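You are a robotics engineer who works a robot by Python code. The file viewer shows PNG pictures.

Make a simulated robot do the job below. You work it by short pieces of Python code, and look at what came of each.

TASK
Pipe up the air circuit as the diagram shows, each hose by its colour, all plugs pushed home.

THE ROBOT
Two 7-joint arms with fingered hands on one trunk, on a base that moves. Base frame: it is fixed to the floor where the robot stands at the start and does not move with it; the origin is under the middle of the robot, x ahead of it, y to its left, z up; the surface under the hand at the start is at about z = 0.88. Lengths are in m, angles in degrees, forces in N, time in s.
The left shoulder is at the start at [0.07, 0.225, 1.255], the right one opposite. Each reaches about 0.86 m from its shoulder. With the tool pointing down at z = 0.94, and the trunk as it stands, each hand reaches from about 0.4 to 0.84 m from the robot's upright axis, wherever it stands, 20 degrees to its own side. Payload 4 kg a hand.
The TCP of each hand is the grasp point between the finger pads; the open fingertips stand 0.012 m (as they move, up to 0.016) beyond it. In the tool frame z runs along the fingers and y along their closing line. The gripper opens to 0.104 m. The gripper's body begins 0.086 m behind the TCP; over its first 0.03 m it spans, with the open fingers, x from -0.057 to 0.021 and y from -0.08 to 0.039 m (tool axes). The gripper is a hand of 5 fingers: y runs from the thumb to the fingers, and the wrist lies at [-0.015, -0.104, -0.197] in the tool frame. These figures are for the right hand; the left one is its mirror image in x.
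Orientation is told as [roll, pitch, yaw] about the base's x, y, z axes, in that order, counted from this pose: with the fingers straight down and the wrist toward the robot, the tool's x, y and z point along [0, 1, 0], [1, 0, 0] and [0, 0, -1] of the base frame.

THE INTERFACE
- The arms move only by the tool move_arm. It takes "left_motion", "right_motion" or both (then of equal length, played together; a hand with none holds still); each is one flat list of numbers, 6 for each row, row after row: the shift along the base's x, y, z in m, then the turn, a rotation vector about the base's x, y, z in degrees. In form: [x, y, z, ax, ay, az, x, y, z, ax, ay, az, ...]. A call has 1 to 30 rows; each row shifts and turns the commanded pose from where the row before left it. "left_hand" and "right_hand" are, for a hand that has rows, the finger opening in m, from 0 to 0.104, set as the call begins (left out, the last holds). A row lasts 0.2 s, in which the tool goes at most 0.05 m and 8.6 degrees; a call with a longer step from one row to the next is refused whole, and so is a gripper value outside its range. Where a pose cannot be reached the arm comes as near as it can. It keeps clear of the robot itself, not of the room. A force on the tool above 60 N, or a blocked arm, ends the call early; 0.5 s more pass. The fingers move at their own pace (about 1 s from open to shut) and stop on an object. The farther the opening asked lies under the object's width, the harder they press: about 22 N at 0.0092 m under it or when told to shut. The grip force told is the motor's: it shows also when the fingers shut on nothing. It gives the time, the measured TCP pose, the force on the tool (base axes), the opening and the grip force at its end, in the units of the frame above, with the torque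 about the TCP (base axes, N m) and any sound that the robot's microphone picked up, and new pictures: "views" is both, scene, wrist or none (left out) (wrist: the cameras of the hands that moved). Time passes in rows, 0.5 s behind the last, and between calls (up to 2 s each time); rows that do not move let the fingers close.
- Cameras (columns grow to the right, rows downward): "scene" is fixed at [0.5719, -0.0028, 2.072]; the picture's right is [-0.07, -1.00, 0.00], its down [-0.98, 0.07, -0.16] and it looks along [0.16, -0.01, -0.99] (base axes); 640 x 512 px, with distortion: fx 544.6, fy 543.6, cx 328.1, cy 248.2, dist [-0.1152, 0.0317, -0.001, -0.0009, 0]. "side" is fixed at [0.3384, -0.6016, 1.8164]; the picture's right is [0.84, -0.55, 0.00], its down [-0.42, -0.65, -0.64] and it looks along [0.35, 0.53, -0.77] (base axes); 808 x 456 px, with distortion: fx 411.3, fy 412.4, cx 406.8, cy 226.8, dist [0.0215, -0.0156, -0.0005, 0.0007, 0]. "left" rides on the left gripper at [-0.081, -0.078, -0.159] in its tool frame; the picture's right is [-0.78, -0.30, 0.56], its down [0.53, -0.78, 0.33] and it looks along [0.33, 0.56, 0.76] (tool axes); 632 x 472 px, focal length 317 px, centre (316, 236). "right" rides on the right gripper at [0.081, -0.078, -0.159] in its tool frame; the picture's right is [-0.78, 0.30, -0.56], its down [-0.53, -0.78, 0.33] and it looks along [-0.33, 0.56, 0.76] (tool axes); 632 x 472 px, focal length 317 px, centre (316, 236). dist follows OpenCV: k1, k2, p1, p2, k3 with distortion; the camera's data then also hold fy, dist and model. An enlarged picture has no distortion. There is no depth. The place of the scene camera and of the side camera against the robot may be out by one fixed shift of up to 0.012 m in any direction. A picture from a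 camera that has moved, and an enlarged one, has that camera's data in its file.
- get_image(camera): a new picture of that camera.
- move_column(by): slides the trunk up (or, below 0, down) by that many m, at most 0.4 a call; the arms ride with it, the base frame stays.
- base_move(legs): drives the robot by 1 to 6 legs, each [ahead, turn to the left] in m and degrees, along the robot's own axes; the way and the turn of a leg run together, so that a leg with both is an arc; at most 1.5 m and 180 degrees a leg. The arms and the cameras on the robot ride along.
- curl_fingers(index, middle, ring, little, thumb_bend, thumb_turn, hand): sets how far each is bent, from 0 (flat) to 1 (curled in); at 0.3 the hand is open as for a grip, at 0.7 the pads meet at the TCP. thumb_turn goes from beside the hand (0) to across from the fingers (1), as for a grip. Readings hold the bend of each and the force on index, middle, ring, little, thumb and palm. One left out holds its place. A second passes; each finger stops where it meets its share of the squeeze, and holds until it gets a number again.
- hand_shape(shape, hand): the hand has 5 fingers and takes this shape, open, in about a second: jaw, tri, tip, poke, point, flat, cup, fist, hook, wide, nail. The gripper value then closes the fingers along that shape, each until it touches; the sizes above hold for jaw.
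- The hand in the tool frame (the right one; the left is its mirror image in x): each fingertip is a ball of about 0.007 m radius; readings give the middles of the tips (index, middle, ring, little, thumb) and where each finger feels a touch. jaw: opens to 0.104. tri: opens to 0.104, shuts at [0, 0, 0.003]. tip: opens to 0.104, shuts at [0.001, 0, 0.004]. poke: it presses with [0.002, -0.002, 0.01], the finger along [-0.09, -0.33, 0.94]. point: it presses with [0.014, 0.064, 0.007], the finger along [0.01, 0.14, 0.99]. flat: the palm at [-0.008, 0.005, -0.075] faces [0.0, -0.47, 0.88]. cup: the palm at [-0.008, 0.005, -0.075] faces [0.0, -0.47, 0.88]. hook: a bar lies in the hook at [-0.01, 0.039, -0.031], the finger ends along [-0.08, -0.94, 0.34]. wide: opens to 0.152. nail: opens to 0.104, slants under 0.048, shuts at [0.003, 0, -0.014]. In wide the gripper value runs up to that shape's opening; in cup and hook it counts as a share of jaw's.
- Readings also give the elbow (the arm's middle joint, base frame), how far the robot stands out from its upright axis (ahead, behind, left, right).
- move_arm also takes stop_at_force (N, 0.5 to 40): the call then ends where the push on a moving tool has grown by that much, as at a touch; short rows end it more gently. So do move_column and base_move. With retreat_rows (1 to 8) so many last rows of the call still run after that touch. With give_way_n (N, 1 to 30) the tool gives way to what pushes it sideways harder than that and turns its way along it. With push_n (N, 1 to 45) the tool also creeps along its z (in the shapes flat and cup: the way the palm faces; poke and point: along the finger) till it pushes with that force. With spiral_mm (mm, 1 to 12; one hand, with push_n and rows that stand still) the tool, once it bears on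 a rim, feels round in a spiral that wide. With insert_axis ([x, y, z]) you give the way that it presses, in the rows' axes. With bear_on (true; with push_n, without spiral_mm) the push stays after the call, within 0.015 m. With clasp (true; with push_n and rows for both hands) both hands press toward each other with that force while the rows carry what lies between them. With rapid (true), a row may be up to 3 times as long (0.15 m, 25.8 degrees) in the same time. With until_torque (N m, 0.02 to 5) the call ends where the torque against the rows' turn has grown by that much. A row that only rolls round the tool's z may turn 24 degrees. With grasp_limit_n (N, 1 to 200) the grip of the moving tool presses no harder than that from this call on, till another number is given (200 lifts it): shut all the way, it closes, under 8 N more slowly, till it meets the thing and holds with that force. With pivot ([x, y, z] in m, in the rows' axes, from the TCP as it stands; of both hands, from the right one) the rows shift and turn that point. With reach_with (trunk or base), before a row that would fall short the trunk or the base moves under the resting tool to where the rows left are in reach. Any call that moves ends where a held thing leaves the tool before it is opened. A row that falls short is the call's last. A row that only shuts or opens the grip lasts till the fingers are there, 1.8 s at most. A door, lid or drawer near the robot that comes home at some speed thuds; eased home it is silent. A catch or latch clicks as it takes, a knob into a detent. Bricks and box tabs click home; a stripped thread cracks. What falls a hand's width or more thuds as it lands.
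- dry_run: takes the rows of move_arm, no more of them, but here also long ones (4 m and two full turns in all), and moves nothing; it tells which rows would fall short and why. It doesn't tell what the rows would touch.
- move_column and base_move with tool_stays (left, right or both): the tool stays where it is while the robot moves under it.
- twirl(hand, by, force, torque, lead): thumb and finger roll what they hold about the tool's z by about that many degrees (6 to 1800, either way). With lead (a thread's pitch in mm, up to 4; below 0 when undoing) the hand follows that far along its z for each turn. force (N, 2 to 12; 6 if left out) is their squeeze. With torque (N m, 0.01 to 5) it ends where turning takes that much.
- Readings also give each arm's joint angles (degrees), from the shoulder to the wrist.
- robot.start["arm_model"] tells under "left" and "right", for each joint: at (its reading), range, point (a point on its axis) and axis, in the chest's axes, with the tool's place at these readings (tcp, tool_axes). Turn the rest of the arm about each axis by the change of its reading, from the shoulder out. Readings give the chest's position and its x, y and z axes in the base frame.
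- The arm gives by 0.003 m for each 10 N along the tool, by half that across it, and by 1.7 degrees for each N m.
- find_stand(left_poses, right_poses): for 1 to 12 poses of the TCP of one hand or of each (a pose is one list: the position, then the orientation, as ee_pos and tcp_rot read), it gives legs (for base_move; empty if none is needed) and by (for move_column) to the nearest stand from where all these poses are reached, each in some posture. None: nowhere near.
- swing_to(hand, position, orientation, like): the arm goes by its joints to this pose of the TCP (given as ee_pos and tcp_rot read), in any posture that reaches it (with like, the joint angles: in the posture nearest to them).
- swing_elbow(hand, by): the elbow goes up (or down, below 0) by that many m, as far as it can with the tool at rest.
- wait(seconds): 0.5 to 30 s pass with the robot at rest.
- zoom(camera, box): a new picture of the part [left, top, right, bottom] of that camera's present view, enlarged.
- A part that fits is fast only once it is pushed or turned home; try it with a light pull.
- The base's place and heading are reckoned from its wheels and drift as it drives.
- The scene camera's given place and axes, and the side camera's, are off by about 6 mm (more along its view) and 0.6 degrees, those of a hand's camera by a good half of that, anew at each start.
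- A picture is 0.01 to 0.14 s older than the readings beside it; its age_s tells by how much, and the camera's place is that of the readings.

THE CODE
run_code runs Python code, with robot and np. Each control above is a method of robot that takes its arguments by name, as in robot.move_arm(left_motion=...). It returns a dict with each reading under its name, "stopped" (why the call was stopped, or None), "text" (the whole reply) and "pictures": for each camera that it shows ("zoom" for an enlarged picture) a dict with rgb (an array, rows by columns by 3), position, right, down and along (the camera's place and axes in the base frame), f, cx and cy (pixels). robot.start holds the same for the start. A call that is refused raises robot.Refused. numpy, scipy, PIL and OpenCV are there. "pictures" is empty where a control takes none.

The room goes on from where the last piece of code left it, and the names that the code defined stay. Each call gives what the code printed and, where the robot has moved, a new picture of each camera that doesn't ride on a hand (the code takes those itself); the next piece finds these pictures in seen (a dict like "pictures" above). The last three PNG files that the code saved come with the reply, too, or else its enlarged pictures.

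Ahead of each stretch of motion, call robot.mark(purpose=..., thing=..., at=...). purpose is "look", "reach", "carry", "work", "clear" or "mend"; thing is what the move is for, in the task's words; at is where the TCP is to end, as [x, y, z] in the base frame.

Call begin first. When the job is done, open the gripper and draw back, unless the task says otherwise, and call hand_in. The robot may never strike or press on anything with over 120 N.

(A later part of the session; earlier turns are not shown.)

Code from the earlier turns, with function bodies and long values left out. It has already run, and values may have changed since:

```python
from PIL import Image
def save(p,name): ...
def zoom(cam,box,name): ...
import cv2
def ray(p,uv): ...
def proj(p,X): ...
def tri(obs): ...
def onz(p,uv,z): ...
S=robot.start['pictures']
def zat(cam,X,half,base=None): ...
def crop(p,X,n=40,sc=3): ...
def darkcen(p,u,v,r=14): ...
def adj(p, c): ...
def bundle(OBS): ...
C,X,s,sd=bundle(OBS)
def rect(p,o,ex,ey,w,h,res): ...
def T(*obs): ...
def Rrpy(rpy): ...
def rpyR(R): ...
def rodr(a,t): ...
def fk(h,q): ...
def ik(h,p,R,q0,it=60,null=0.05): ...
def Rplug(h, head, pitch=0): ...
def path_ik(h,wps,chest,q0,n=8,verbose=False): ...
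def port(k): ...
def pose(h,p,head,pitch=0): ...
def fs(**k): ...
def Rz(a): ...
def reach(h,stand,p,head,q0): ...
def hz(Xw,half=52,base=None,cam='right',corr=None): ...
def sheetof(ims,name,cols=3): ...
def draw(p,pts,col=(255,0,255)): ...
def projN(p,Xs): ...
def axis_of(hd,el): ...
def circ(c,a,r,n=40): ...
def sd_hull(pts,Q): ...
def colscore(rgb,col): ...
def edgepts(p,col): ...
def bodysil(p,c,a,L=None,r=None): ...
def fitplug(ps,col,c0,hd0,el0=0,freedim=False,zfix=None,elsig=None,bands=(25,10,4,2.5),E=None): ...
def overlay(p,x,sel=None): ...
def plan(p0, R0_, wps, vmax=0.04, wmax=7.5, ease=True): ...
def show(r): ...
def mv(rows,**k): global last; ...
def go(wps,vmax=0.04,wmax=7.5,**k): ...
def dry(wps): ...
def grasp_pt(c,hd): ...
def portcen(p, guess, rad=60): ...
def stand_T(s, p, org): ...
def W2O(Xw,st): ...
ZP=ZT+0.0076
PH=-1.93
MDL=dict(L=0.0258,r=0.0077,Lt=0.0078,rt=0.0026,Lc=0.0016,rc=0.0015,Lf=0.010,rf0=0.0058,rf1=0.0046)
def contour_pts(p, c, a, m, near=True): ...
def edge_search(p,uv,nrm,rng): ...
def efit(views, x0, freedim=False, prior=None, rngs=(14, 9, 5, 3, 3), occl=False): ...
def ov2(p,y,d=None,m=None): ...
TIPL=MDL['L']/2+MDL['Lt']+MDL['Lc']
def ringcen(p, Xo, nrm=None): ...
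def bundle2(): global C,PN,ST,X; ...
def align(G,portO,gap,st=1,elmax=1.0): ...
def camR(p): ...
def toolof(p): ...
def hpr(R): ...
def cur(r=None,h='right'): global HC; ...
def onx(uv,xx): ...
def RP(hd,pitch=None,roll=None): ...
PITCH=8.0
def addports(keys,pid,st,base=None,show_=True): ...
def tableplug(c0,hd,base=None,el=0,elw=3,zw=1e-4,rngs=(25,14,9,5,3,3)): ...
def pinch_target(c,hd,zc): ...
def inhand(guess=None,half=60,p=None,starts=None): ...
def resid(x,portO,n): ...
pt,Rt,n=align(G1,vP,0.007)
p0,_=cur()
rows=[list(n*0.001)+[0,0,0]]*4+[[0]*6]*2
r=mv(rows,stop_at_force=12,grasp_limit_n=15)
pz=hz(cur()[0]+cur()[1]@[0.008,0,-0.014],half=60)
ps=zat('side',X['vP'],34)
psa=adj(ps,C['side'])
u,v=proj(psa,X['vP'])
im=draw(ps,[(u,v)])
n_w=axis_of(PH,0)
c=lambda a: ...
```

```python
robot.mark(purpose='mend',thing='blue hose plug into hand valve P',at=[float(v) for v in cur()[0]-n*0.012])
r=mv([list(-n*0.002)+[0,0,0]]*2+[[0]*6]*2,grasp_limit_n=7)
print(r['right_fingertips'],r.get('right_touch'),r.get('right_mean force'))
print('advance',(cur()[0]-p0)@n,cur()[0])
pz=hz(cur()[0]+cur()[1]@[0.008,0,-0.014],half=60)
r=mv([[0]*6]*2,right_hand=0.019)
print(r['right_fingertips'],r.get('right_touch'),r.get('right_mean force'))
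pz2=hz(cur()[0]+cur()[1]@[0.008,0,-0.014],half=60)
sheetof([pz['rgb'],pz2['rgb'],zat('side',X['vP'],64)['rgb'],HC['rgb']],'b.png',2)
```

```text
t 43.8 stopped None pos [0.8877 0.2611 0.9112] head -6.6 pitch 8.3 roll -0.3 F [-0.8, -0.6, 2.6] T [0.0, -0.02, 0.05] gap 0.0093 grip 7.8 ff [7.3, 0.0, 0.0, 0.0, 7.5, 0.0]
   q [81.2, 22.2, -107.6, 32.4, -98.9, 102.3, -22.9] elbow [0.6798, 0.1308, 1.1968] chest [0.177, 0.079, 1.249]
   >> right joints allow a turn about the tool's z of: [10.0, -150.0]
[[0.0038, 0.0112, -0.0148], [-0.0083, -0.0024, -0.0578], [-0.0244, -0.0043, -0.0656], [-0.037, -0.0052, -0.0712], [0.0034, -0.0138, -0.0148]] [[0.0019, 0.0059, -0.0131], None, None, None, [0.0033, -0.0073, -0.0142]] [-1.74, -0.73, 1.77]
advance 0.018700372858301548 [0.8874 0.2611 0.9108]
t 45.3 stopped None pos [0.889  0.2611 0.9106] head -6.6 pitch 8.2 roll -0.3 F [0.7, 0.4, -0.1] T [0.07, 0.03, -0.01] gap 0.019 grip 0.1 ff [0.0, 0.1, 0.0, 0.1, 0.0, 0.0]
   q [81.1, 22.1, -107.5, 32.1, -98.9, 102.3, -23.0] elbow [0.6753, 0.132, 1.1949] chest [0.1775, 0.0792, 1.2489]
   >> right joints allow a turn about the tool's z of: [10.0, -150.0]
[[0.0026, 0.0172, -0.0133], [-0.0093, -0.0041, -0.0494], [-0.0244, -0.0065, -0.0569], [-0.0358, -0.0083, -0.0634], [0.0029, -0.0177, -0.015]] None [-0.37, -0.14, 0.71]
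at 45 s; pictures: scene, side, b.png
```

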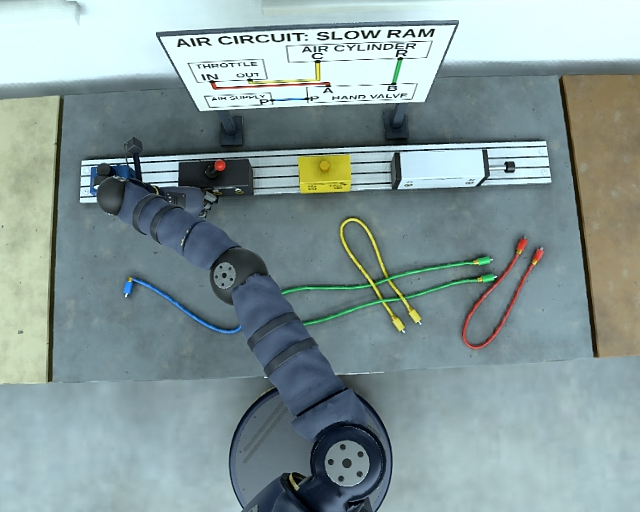

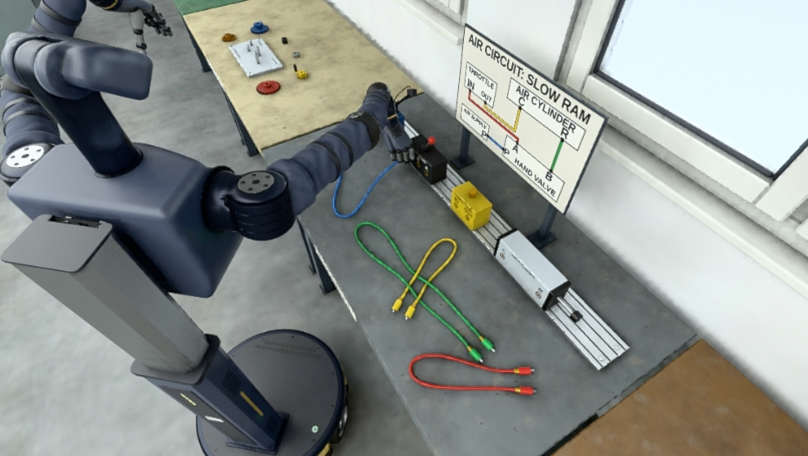

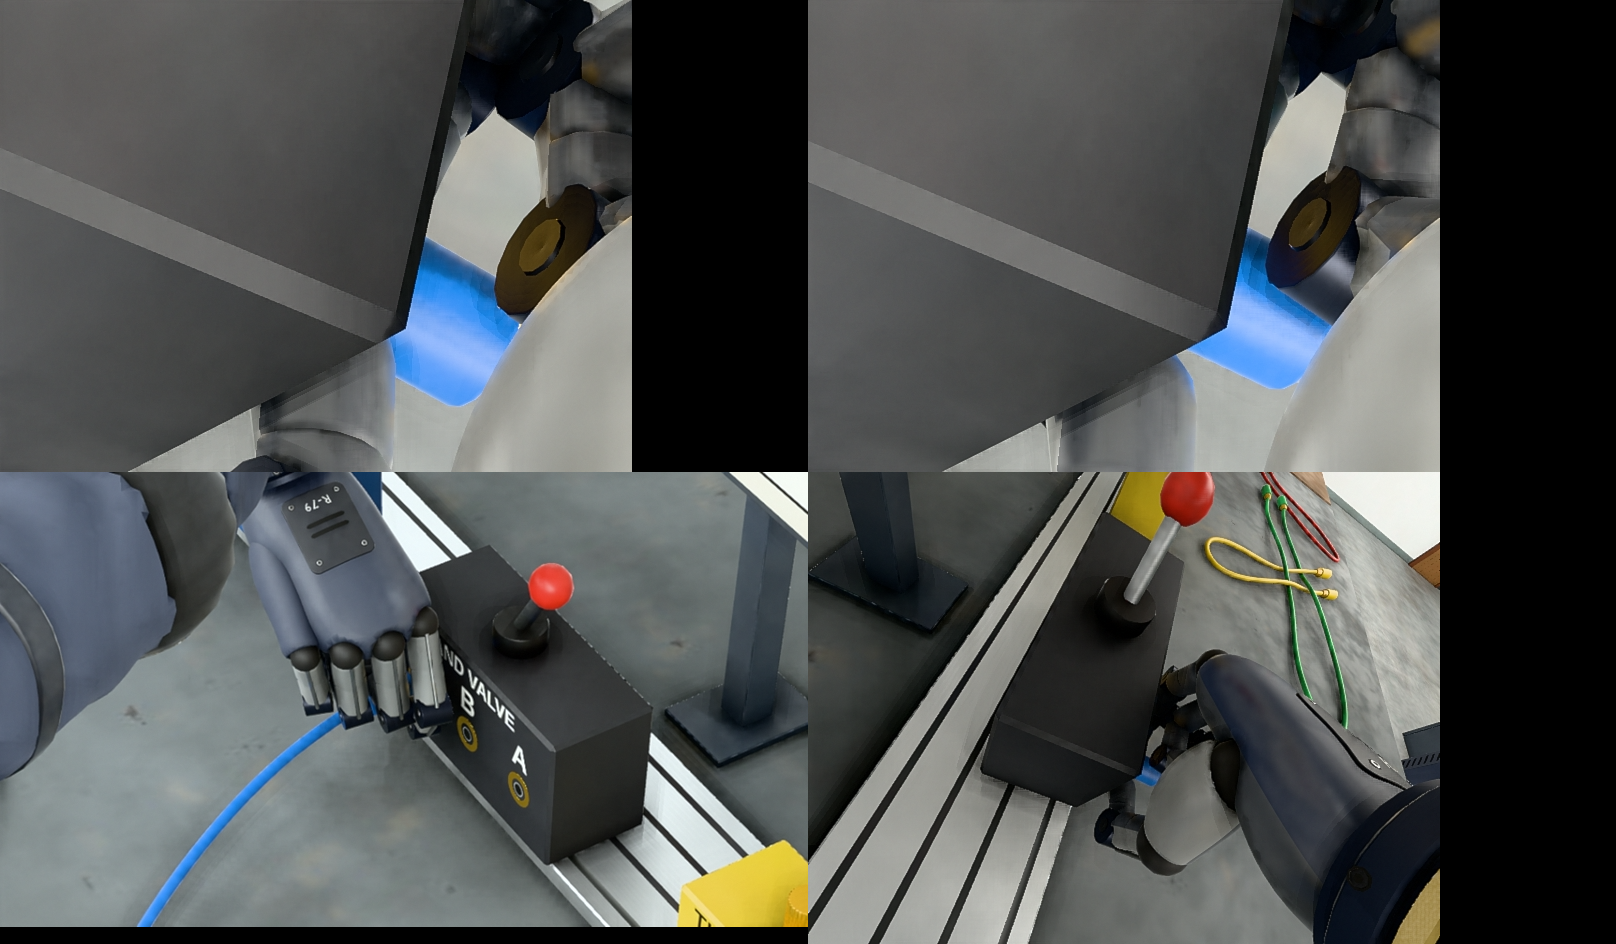

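```python
p,R=cur()
r=go([(p-n*0.026+[0,-0.001,0.001],R)],vmax=0.012,right_hand=0.022)
print(r['right_fingertips'],r.get('right_touch'))
def portview(k,st,gap=0.0,sc=3.5):
    ps=zat('side',X[k],34);psa=adj(ps,C['side']);u,v=proj(psa,X[k]);im=np.ascontiguousarray(ps['rgb'].astype(np.uint8)).copy()
    c=lambda a:cv2.resize(a[max(0,int(v)-90):int(v)+130,int(u)-150:int(u)+110].astype(np.uint8),None,fx=sc,fy=sc,interpolation=cv2.INTER_CUBIC)
    big=c(im).copy();o=np.array([int(u)-150,max(0,int(v)-90)])
    for s_,rr in ((0,0.00935),(gap,0.0075),(gap+0.0258,0.0075)):
        cv2.polylines(big,[np.round(((projN(psa,circ(X[k]-n_w*s_,n_w,rr))-o+.5)*sc-.5)*8).astype(np.int32)],True,(255,0,255),1,cv2.LINE_AA,3)
    return c(im),big
a,b=portview('vP',1)
pz=hz(cur()[0]+cur()[1]@[0.018,0,-0.014],half=60)
sheetof([a,b,pz['rgb']],'b.png',3)
```

```text
t 46.5 stopped None pos [0.8618 0.2598 0.9122] head -6.6 pitch 8.3 roll -0.3 F [0.6, -0.1, 0.3] T [0.0, 0.02, 0.0] gap 0.0208 grip 0.0 ff [0.1, 0.0, 0.0, 0.1, 0.1, 0.0]
   q [82.5, 27.0, -106.9, 45.7, -98.0, 104.1, -14.4] elbow [0.6872, 0.1084, 1.2045] chest [0.1775, 0.0791, 1.2489]
   >> right joints allow a turn about the tool's z of: [40.0, -160.0]
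[[0.0031, 0.0185, -0.0123], [-0.0087, -0.0045, -0.0466], [-0.0244, -0.0069, -0.0559], [-0.037, -0.0081, -0.0626], [0.0034, -0.0194, -0.015]] None
at 46 s; pictures: scene, side
```

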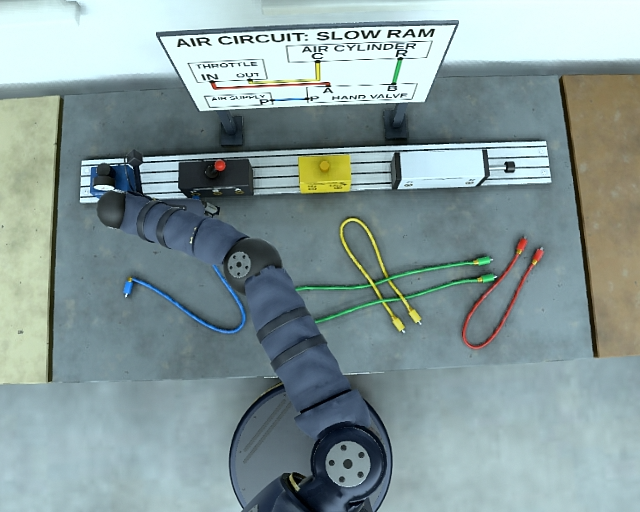

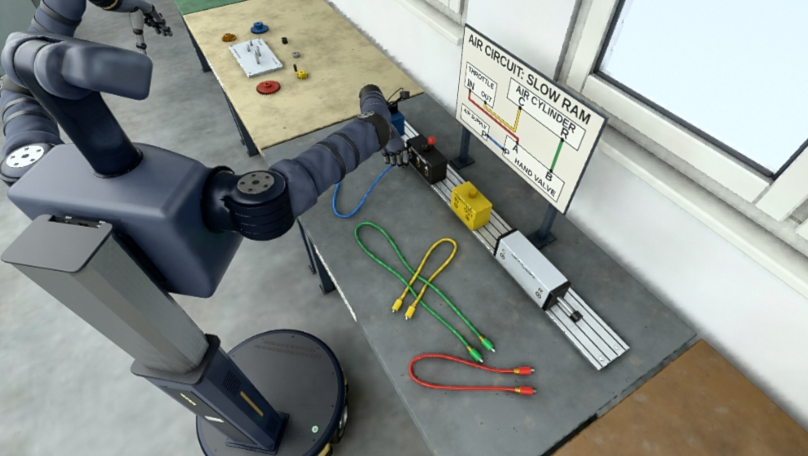

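View /workdir/runs/start0/b.png

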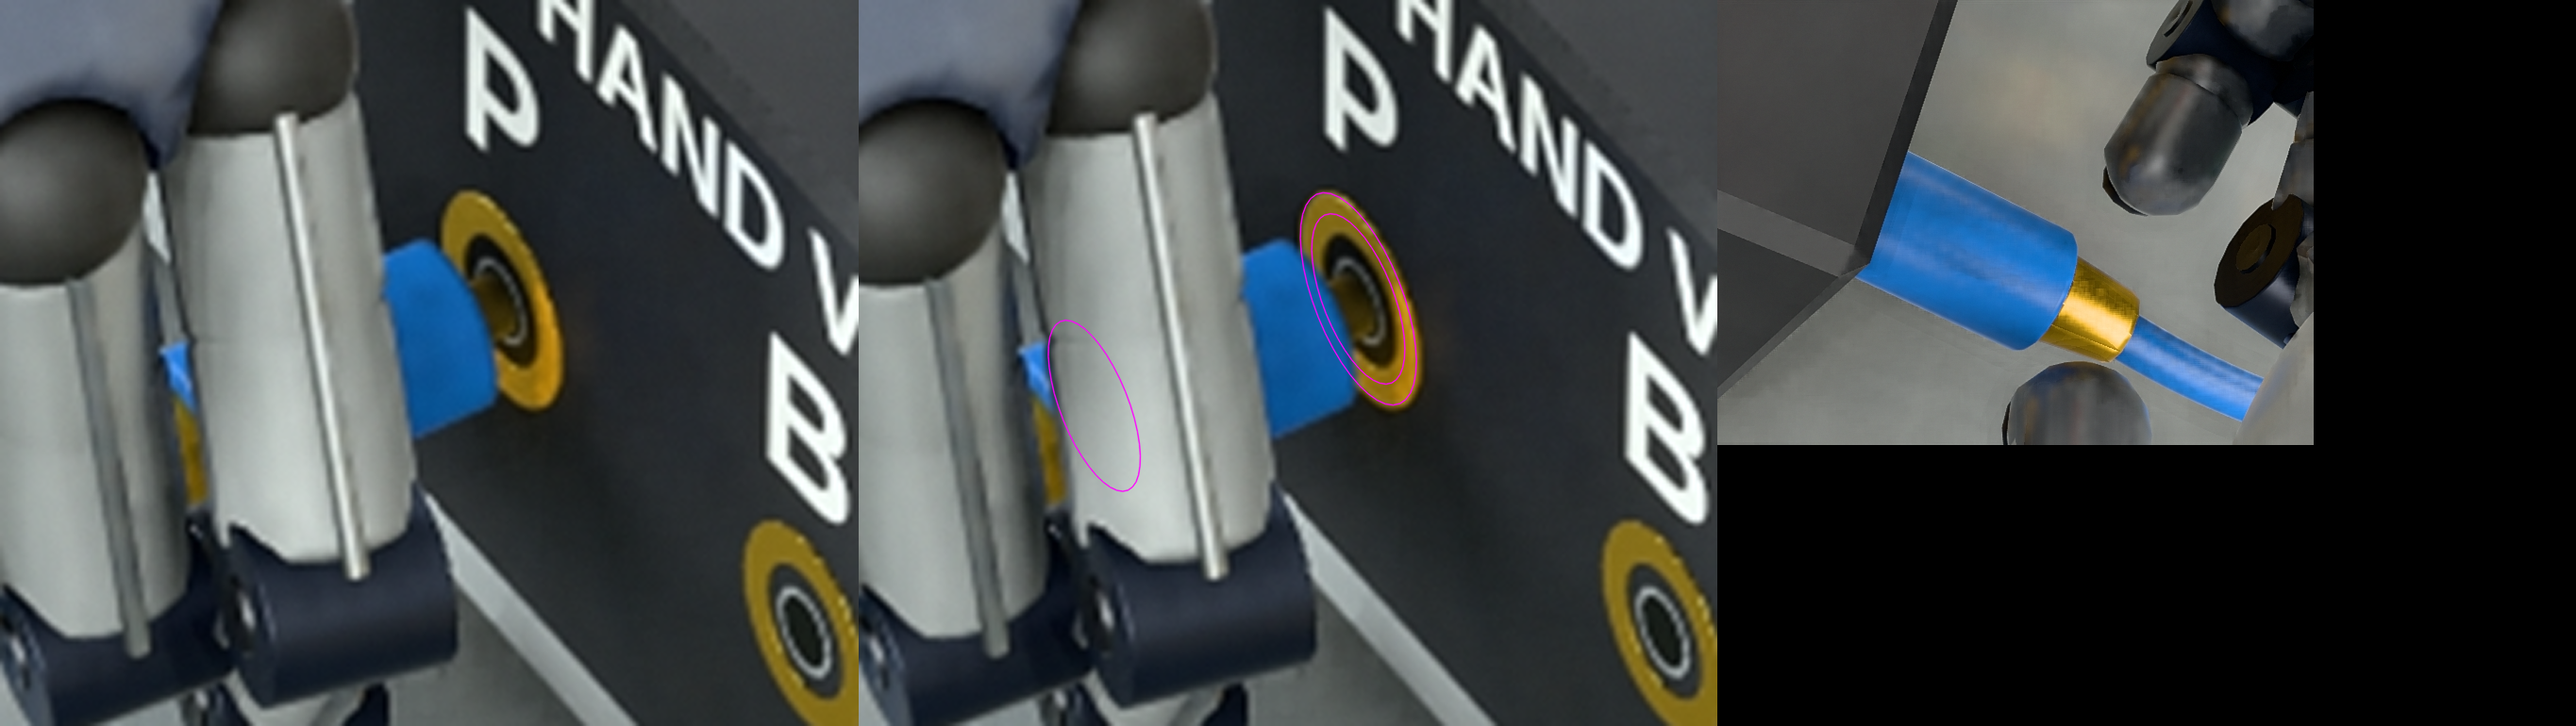

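```python
pa=adj(pz,C['right']);vP=W2O(X['vP'],1)
def portfit(pa,portO,n,gap0=0.003,occl=False):
    u=np.cross([0,0,1],n);hd=np.degrees(np.arctan2(n[1],n[0]));best=None
    for g0 in (gap0,gap0+0.002,gap0-0.002):
        c0=portO-n*(g0+MDL['L']/2)
        def pr(z):
            t=z[:3]+axis_of(z[3],z[4])*(MDL['L']/2+0.004)-portO
            return np.array([t@u/0.0005,t[2]/0.0003,(z[3]-hd)/2,z[4]/2])
        x,e,dat=efit([(pa,0)],list(c0)+[hd,0],prior=pr,rngs=(16,10,6,4,3),occl=occl)
        sc=e/dat[0][2].sum()
        if best is None or sc<best[0]: best=(sc,x,e,dat)
    _,x,e,dat=best;d=resid(x,portO,n);print('gap %.1f mm'%((TIPL-MDL['L']/2)*1000-d[0]),'rms %.2f'%e,dat[0][2].sum());return x,ov2(pa,x,dat[0])
x,im=portfit(pa,vP,n,0.004)
tp,tR=cur();print('plug in tool',tR.T@(x[:3]-tp)*1000,'rear',tR.T@(x[:3]-n*MDL['L']/2-tp)*1000)
a,b=portview('vP',1,0.0047,2.2)
sheetof([im,b],'c.png',2)
```

```text
tip from port: along 3.7 left 1.3 up -0.0 | heading err -0.3 el 6.2
gap 5.0 mm rms 0.67 83
plug in tool [22.3811 -3.7657 -8.2253] rear [  9.6562  -2.6761 -10.0903]
at 46 s; pictures: c.png
```

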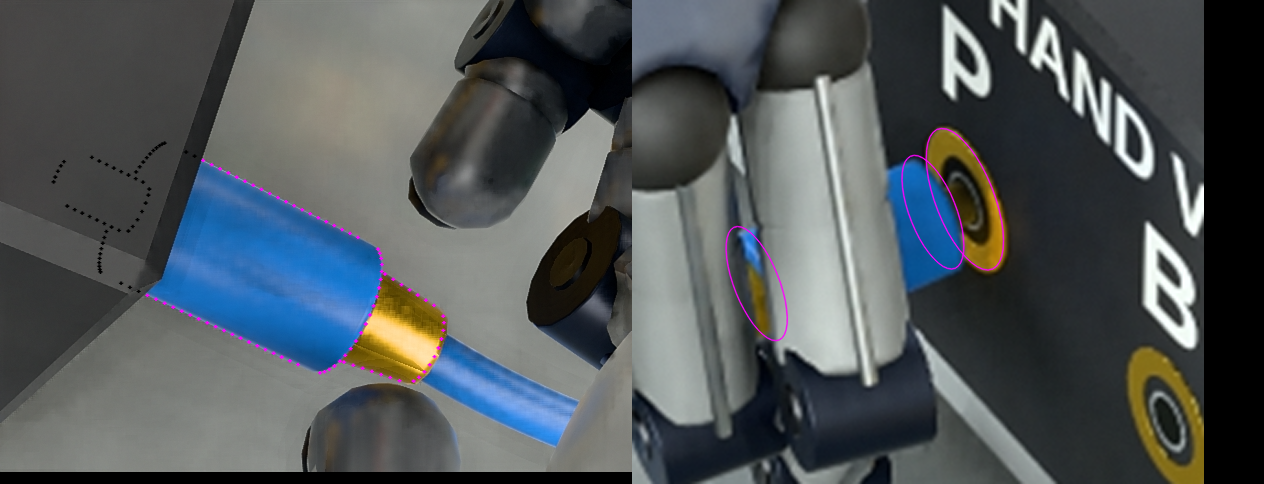

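```python
left=np.cross([0,0,1],n)
robot.mark(purpose='work',thing='blue hose plug into hand valve P',at=[float(v) for v in cur()[0]+n*0.006])
r=mv([list(left*0.001+[0,0,-0.0018]+n*0.001)+[0,0,0]]+[[0]*6]*3,right_hand=0.0,grasp_limit_n=7)
print(r['right_fingertips'],r.get('right_touch'),r.get('right_mean force'))
p1,_=cur();pz=hz(cur()[0]+cur()[1]@[0.018,0,-0.014],half=60)
a,b=portview('vP',1,0.0047,2.2)
sheetof([pz['rgb'],b],'c.png',2)
```

```text
t 47.7 stopped None pos [0.8633 0.2611 0.9114] head -6.5 pitch 8.2 roll -0.2 F [-1.1, -1.0, 0.4] T [-0.02, -0.01, 0.01] gap 0.0054 grip 6.9 ff [3.8, 0.1, 0.1, 0.0, 2.6, 0.0]
   q [82.2, 26.2, -106.9, 44.1, -98.1, 103.9, -15.2] elbow [0.6877, 0.1105, 1.2012] chest [0.1774, 0.079, 1.2489]
   >> right joints allow a turn about the tool's z of: [30.0, -160.0]
[[0.004, 0.0073, -0.0142], [-0.009, -0.0035, -0.0489], [-0.0247, -0.0071, -0.0569], [-0.0363, -0.0081, -0.0634], [0.0019, -0.012, -0.0161]] [[0.0037, 0.0027, -0.0131], None, None, None, [0.0041, -0.0073, -0.0129]] [-0.22, -0.45, 0.08]
at 48 s; pictures: scene, side, c.png
```

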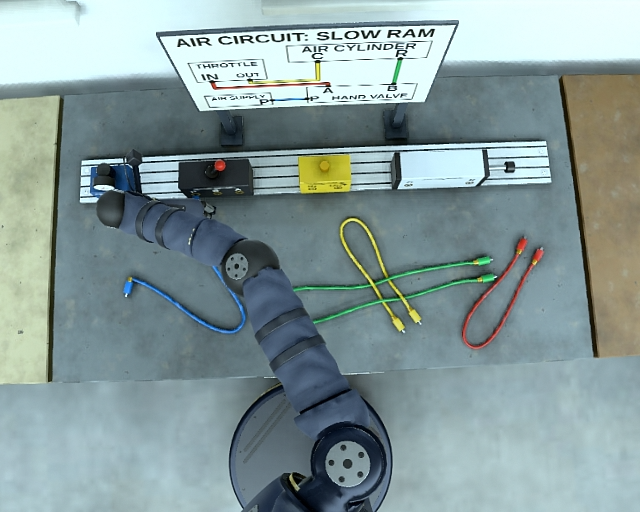

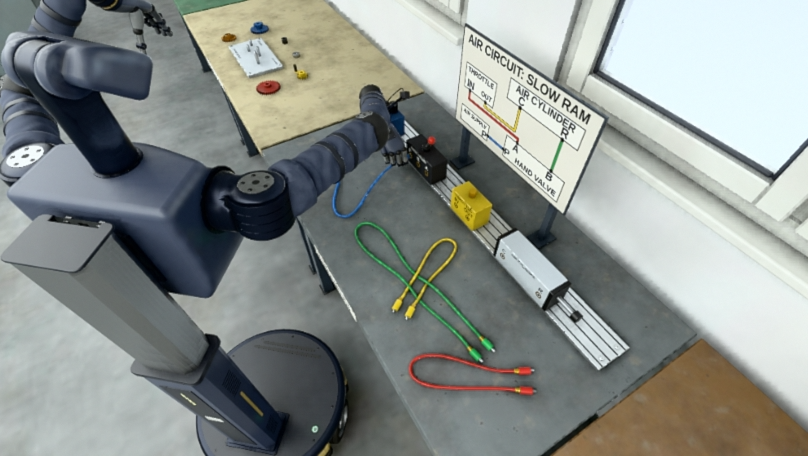

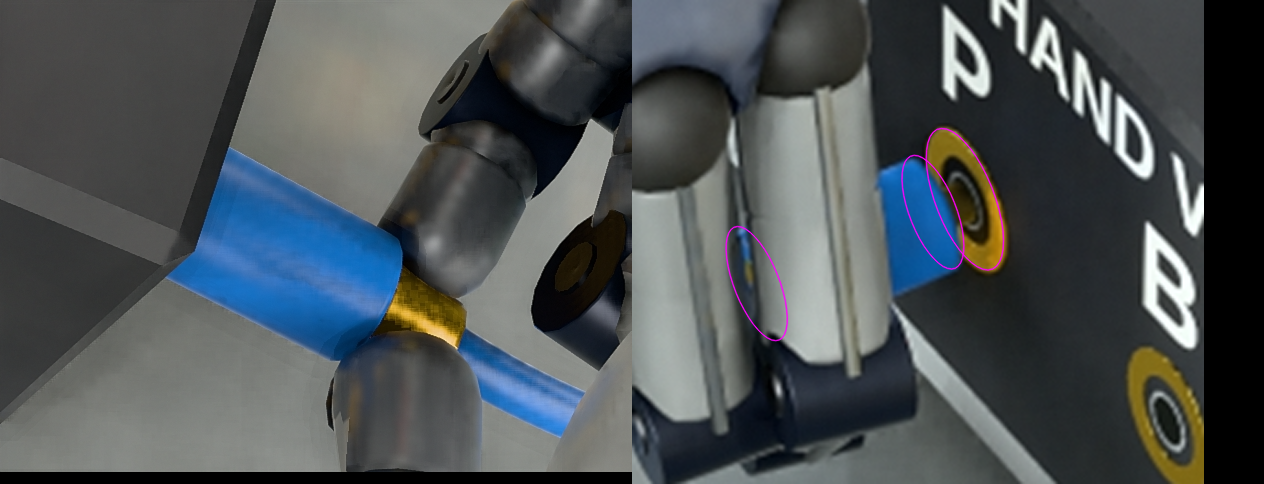

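```python
rows=[list(n*0.001+[0,0,0.0004])+[0,0,0]]*4+[list(n*0.001)+[0,0,0]]*6+[[0]*6]*2
r=mv(rows,stop_at_force=20,grasp_limit_n=10)
print(r['right_fingertips'],r.get('right_touch'),r.get('right_mean force'))
print('advance',(cur()[0]-p1)@n,cur()[0])
pz=hz(cur()[0]+cur()[1]@[0.018,0,-0.014],half=60)
a,b=portview('vP',1,0.0,2.2)
sheetof([pz['rgb'],b],'c.png',2)
```

```text
t 50.2 stopped None pos [0.8666 0.2613 0.9118] head -6.9 pitch 8.1 roll -0.2 F [-15.6, -4.0, -0.1] T [0.03, -0.11, -0.13] gap 0.0023 grip 9.5 ff [24.7, 0.0, 0.0, 0.0, 7.2, 0.0]
   q [81.9, 25.2, -107.0, 41.1, -98.1, 103.7, -17.2] elbow [0.6826, 0.1187, 1.1994] chest [0.1743, 0.0789, 1.2501]
   >> right joints allow a turn about the tool's z of: [20.0, -160.0]
   >> heard: snap
[[0.0056, 0.0078, -0.0133], [-0.0084, -0.0026, -0.0584], [-0.0251, -0.0038, -0.0662], [-0.0366, -0.0054, -0.0714], [0.0035, -0.011, -0.0148]] [[0.0084, 0.0029, -0.0079], None, None, None, [0.0054, -0.0067, -0.0115]] [-15.66, -3.77, 0.24]
advance 0.002910299276337152 [0.8637 0.2601 0.9118]
at 50 s; pictures: scene, side, c.png
```

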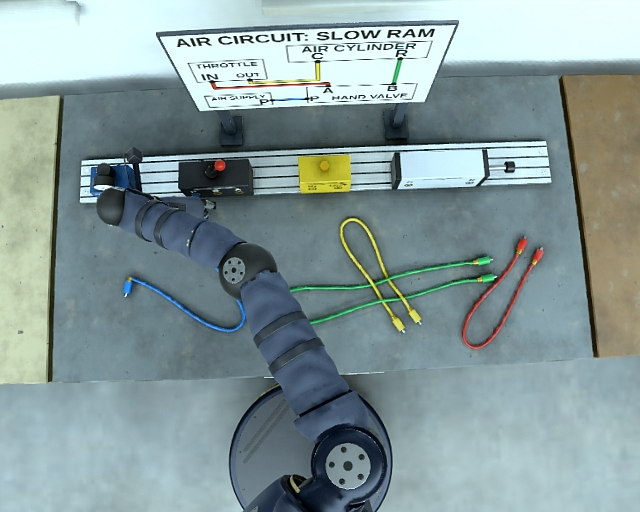

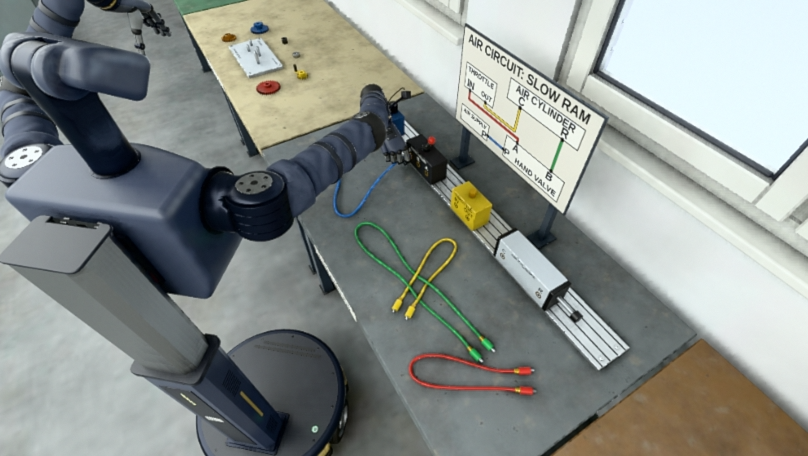

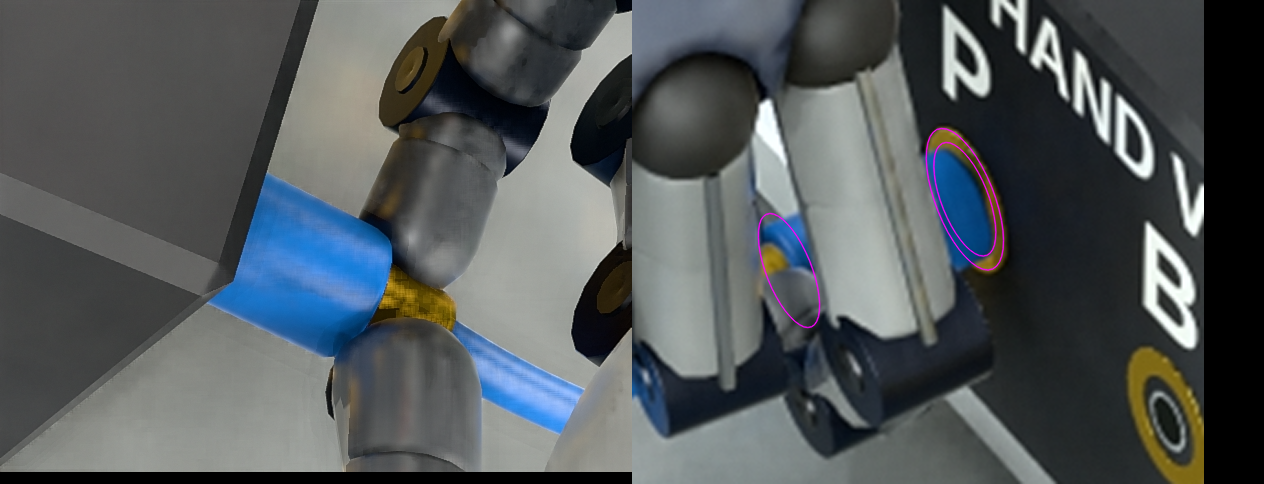

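```python
def sceneplug(uv_c,uv_t,col=None):
    A_=adj(S['scene'],C['scene']);c0=onz(A_,uv_c,ZP);t0=onz(A_,uv_t,ZP);hd=np.degrees(np.arctan2(*(t0-c0)[1::-1]))
    p=zat('scene',c0,54);pa=adj(p,C['scene']);best=None
    for d in [(0,0),(3,0),(-3,0),(0,3),(0,-3)]:
        for dh in (0,12,-12):
            x,e,dat=efit([(pa,0)],[list(c0+[d[0]*1e-3,d[1]*1e-3,0])+[hd+dh,0]],prior=lambda z:np.array([(z[2]-ZP)/1e-4,z[4]*3]),rngs=(10,6,4,2.5))
            sc=e/dat[0][2].sum()
            if best is None or sc<best[0]: best=(sc,x,e,dat)
        if best[2]<0.45: break
    _,x,e,dat=best;print('scene plug',x,'rms %.2f'%e,dat[0][2].sum());return x,ov2(pa,x,dat[0])
xw,im=sceneplug((129,289),(126,299))
sheetof([im,zat('scene',[0.68,0.3,0.89],110)['rgb']],'c.png',2)
```

```text
scene plug [  0.7106   0.4241   0.8883 164.7783  -0.0346] rms 0.51 136
at 50 s; pictures: c.png
```

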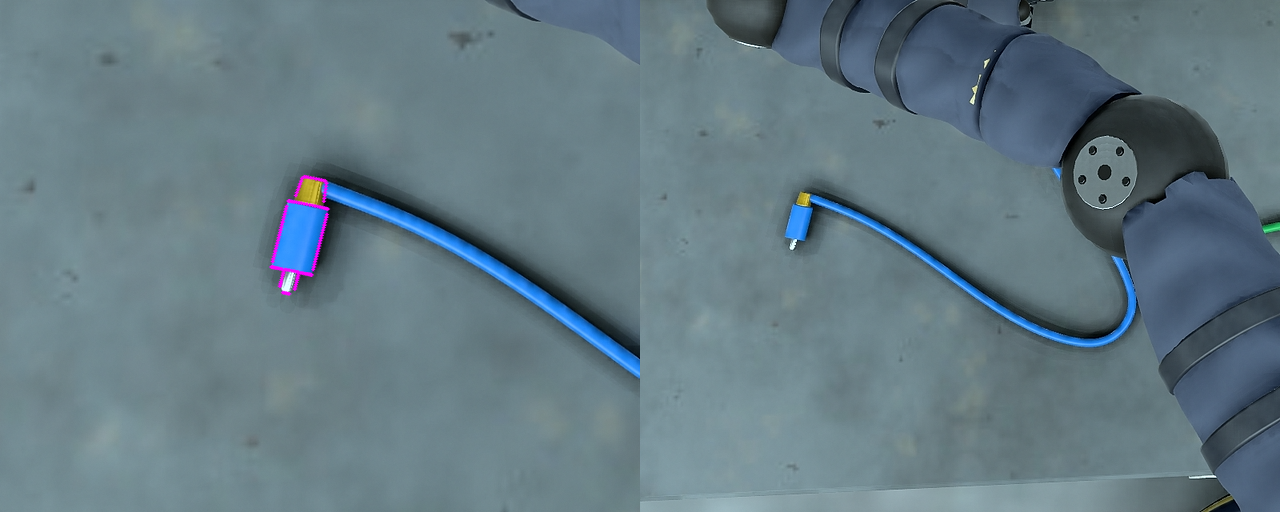

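```python
c2=W2O(xw[:3],1);h2=xw[3];BACK=0.005
pt,Rt=pinch_target(c2,h2,ZP+0.03)
p,R=cur()
wps=[(p-n*0.012+[0,0,0.004],R),(p-n*0.03+[0,0.005,0.05],RP(8)),([0.76,0.35,0.96],RP(85)),(pt+[0,0,0.015],RP(150)),(pt,Rt)]
dry(wps+[(pt-[0,0,0.03],Rt)])
```

```text
every row is in reach
right fingertips at the last pose, as now bent (base frame): [[0.723, 0.435, 0.887], [0.741, 0.42, 0.931], [0.757, 0.414, 0.935], [0.769, 0.409, 0.939], [0.721, 0.416, 0.889]]
at 50 s; pictures: scene, side
```

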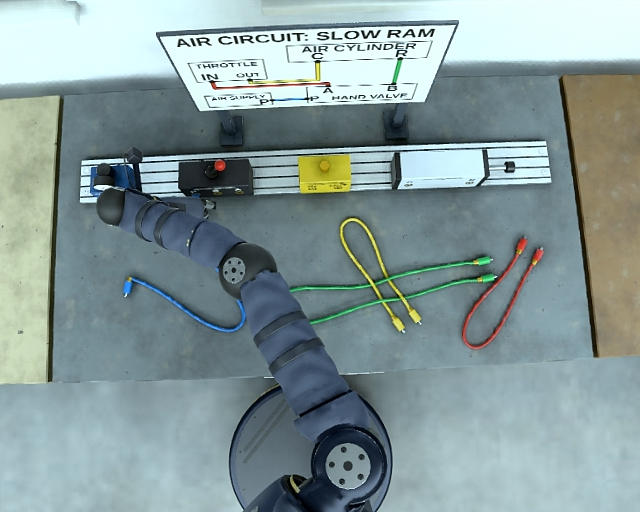

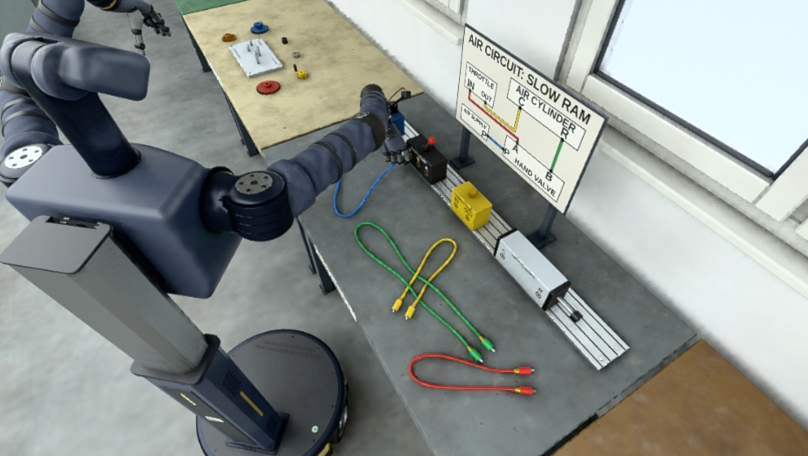

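```python
robot.mark(purpose='clear',thing='blue hose plug in hand valve P',at=[float(v) for v in wps[1][0]])
r=mv([list(-n*0.003)+[0,0,0]]*2)
p,R=cur()
rows=np.vstack([np.zeros((1,6)),plan(p,R,[(p-n*0.003+[0,0,0.02],R),(p-n*0.02+[0,0.003,0.05],RP(2))],vmax=0.025,ease=False)])
r=mv(rows,right_hand=0.026)
robot.mark(purpose='reach',thing='second blue hose plug',at=[float(v) for v in pt-[0,0,0.03]])
r=go(wps[2:],wmax=8)
tp,tR=cur()
x,im=tableplug(c2,h2);xb=x
a,b=portview('vP',1,0.0,2.2)
sheetof([im,HC['rgb'],a],'c.png',3)
```

```text
t 51.0 stopped None pos [0.8664 0.261  0.9121] head -7.0 pitch 8.3 roll -0.4 F [-6.3, -3.3, 0.0] T [0.06, 0.01, -0.07] gap 0.0023 grip 9.7 ff [16.2, 0.0, 0.0, 0.0, 7.9, 0.1]
   q [82.1, 25.9, -107.0, 42.7, -98.1, 103.8, -16.1] elbow [0.6862, 0.1144, 1.2043] chest [0.1764, 0.0797, 1.25]
   >> right joints allow a turn about the tool's z of: [30.0, -160.0]
t 53.7 stopped None pos [0.8468 0.2658 0.9602] head 2.6 pitch 8.1 roll 0.0 F [0.3, 0.2, 0.4] T [-0.02, 0.02, -0.01] gap 0.0263 grip 0.0 ff [0.0, 0.0, 0.0, 0.1, 0.0, 0.1]
   q [88.6, 31.7, -107.2, 60.3, -99.6, 107.3, -15.2] elbow [0.7019, 0.0798, 1.2382] chest [0.1769, 0.08, 1.25]
   >> right joints allow a turn about the tool's z of: [190.0, -150.0]
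t 58.6 stopped None pos [0.7171 0.4243 0.9051] head 164.8 pitch 8.1 roll -0.2 F [-0.7, 0.5, -0.7] T [-0.01, -0.04, 0.02] gap 0.0265 grip 0.0 ff [0.0, 0.1, 0.0, 0.0, 0.1, 0.0]
   q [92.9, 38.6, -122.4, 84.1, -92.3, 22.6, -154.9] elbow [0.714, 0.0439, 1.2537] chest [0.1766, 0.0787, 1.2503]
   >> right joints allow a turn about the tool's z of: [0.0, 0.0]
plug [  0.7114   0.4264   0.8883 164.808   -0.5624] rms 0.67 110
at 59 s; pictures: scene, side, c.png
```

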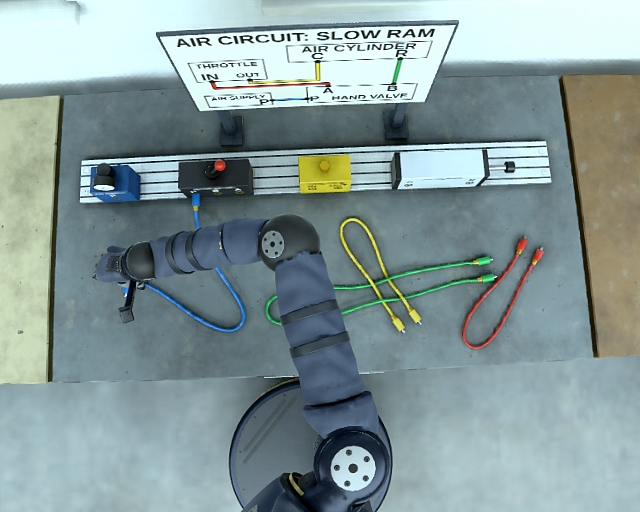

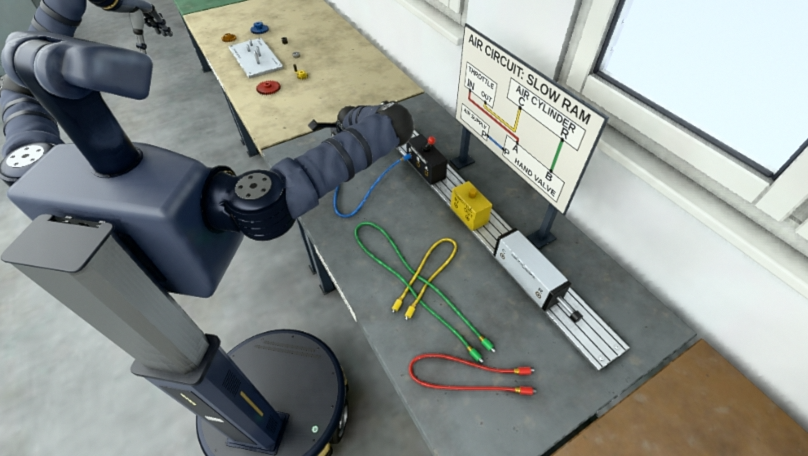

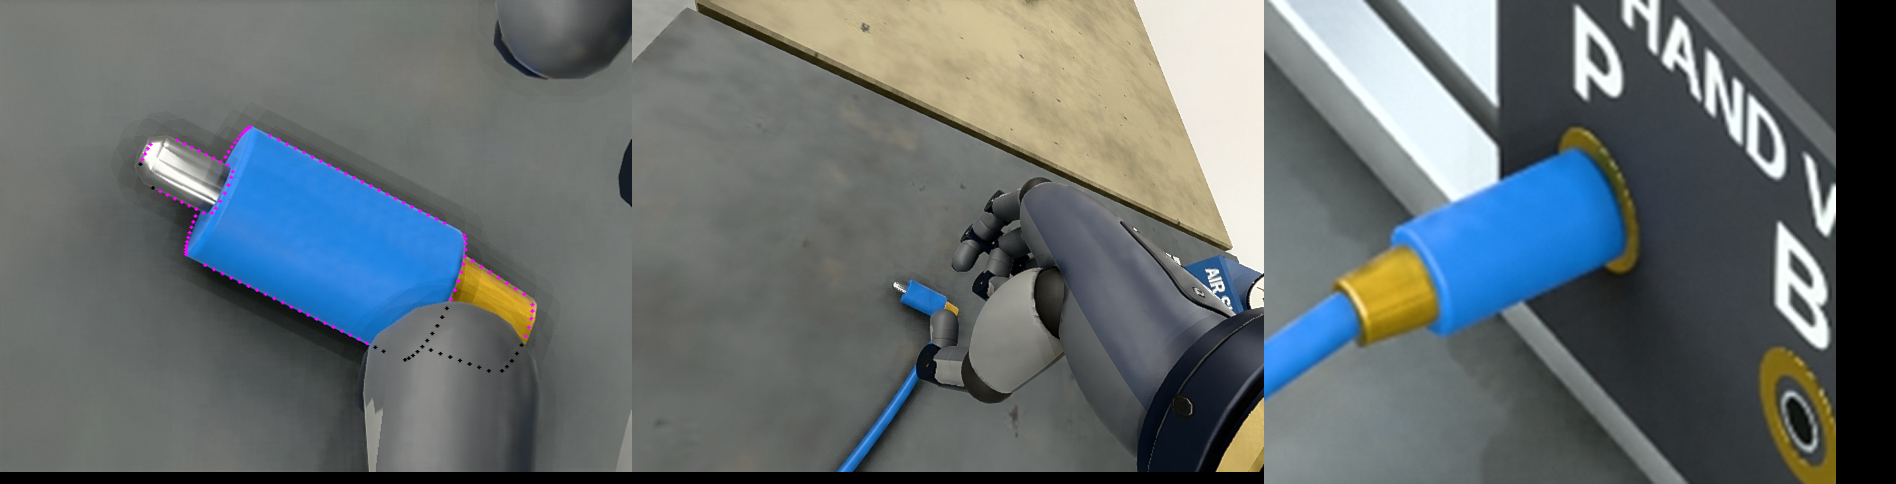

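```python
def pick(x,back,lim=10):
    global BACK
    BACK=back
    pt,Rt=pinch_target(x[:3],x[3],ZP+0.001)
    go([(pt,Rt)],vmax=0.012)
    r=mv([[0]*6]*3,push_n=3);print(r['right_fingertips'][0],r['right_fingertips'][4],r.get('right_touch'))
    r=mv([[0]*6]*4,push_n=3,right_hand=0.0,grasp_limit_n=lim);print(r['right_fingertips'][0],r['right_fingertips'][4],r.get('right_touch'))
    G,im,xx=inhand((np.array([0.003+back,-0.001,-0.0148]),np.array([np.cos(np.radians(PITCH)),0,np.sin(np.radians(PITCH))])),starts=[(0,0,0),(0.002,0,0),(-0.002,0,0),(0,6,0),(0,-6,0)])
    print(cur()[0]);return G,im
G0,im=pick(xb,0.005)
Image.fromarray(im).save('c.png')
```

```text
t 59.7 stopped None pos [0.7148 0.4256 0.8744] head 164.6 pitch 8.0 roll -0.1 F [-0.5, 0.4, 0.2] T [0.0, -0.01, -0.02] gap 0.0265 grip 0.1 ff [0.0, 0.0, 0.0, 0.0, 0.0, 0.0]
   q [89.2, 37.0, -122.8, 81.5, -95.2, 19.8, -153.0] elbow [0.7098, 0.0535, 1.2332] chest [0.1766, 0.0786, 1.2503]
   >> right joints allow a turn about the tool's z of: [0.0, 0.0]
t 60.7 stopped None pos [0.7158 0.4257 0.8726] head 164.6 pitch 8.0 roll -0.1 F [1.7, -0.5, 4.1] T [-0.12, 0.05, 0.0] gap 0.0263 grip 0.0 ff [1.0, 0.0, 0.0, 0.1, 0.6, 0.0]
   q [89.0, 36.8, -122.9, 81.3, -95.4, 19.6, -152.8] elbow [0.7102, 0.0532, 1.2362] chest [0.1762, 0.0782, 1.2504]
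   >> right joints allow a turn about the tool's z of: [0.0, 0.0]
[0.0025, 0.0206, -0.014] [0.0026, -0.0207, -0.0143] [[0.001, 0.0197, -0.007], None, None, None, [-0.0029, -0.0229, -0.0071]]
t 62.0 stopped None pos [0.7154 0.4259 0.8723] head 164.6 pitch 8.0 roll -0.1 F [0.8, 1.1, 1.5] T [0.0, -0.01, 0.0] gap 0.0101 grip 8.2 ff [9.6, 0.0, 0.0, 0.0, 8.4, 0.1]
   q [89.0, 36.8, -122.9, 81.4, -95.6, 19.6, -152.7] elbow [0.7111, 0.0547, 1.2344] chest [0.1764, 0.0786, 1.2503]
   >> right joints allow a turn about the tool's z of: [0.0, 0.0]
[0.002, 0.0109, -0.0142] [0.0034, -0.0145, -0.015] [[0.0023, 0.0072, -0.013], None, None, None, [0.0039, -0.0096, -0.0154]]
in hand c [  4.34  -1.63 -15.07] ym -1.3 axis yaw -13.6 pitch 9.7 world hd 178.1 el -1.9 rms 0.46 87 tip [0.6902 0.4265 0.8877]
[0.7143 0.4267 0.8729]
at 62 s; pictures: scene, side, c.png
```

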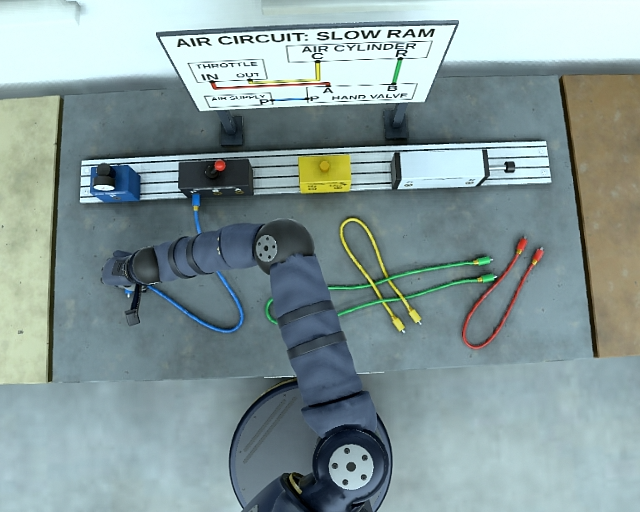

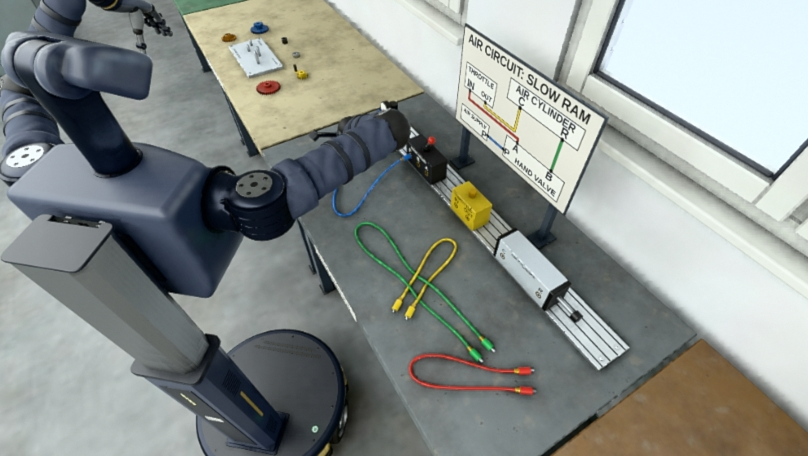

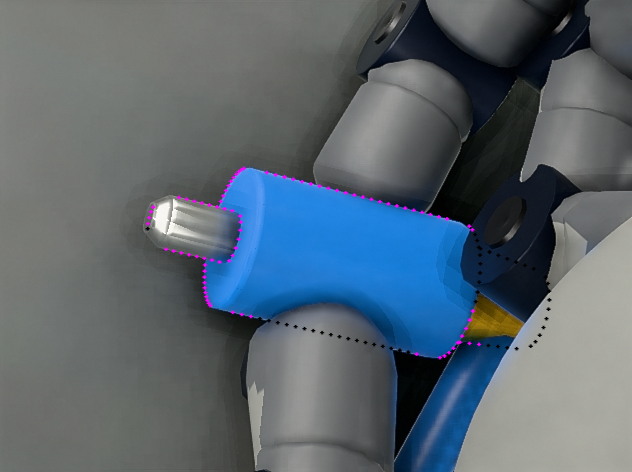

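```python
sPo=W2O(X['sP'],1)
robot.mark(purpose='carry',thing='second blue hose plug to air supply P',at=[float(v) for v in sPo+[-0.016,0,-0.014]])
p,R=cur()
r=go([(p+[0,0,0.014],RP(162)),(p+[0.035,0.005,0.05],RP(90))],vmax=0.012,wmax=7.5)
print(r['right_fingertips'][0],r['right_fingertips'][4],r.get('right_touch'))
if r['stopped'] is None:
    r=robot.base_move(legs=[[0.2,0]],tool_stays='right');last=r;show(r);print(r['robot x, y, heading'])
    print(r['right_fingertips'][0],r['right_fingertips'][4],r.get('right_touch'))
G1,im,x=inhand(G0)
sheetof([im,HC['rgb']],'c.png',2)
```

```text
t 64.9 stopped None pos [0.7509 0.4294 0.921 ] head 90.3 pitch 7.8 roll 0.1 F [0.1, 0.3, -0.5] T [0.0, 0.0, -0.01] gap 0.0092 grip 4.8 ff [5.2, 0.1, 0.0, 0.0, 5.3, 0.0]
   q [86.0, 28.5, -108.1, 84.1, -130.7, 76.2, -62.0] elbow [0.694, 0.0995, 1.2243] chest [0.1765, 0.0786, 1.2503]
   >> right joints allow a turn about the tool's z of: [80.0, -70.0]
[0.0041, 0.0111, -0.0122] [0.0034, -0.0143, -0.0149] [[0.0032, 0.0065, -0.013], None, None, None, [0.0042, -0.0087, -0.0149]]
t 69.6 stopped None pos [0.7553 0.4322 0.9229] head 90.4 pitch 7.7 roll 0.2 F [-0.8, -0.5, -0.4] T [-0.01, -0.03, 0.02] gap 0.0092 grip 4.6 ff [5.1, 0.1, 0.0, 0.0, 5.1, 0.0]
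   q [84.7, 40.9, -113.3, 127.2, -139.6, 96.0, -36.6] elbow [0.8531, 0.1824, 1.2199] chest [0.3165, 0.2279, 1.2514]
[0.3197, 0.2279, 47.4]
[0.0041, 0.0111, -0.0122] [0.0034, -0.0143, -0.0149] [[0.0034, 0.0077, -0.0141], None, None, None, [0.0032, -0.0082, -0.0153]]
in hand c [  4.4   -0.92 -13.82] ym -1.1 axis yaw -11.5 pitch 8.9 world hd 101.7 el -1.5 rms 0.58 101 tip [0.748  0.4559 0.9342]
at 70 s; pictures: scene, side, c.png
```

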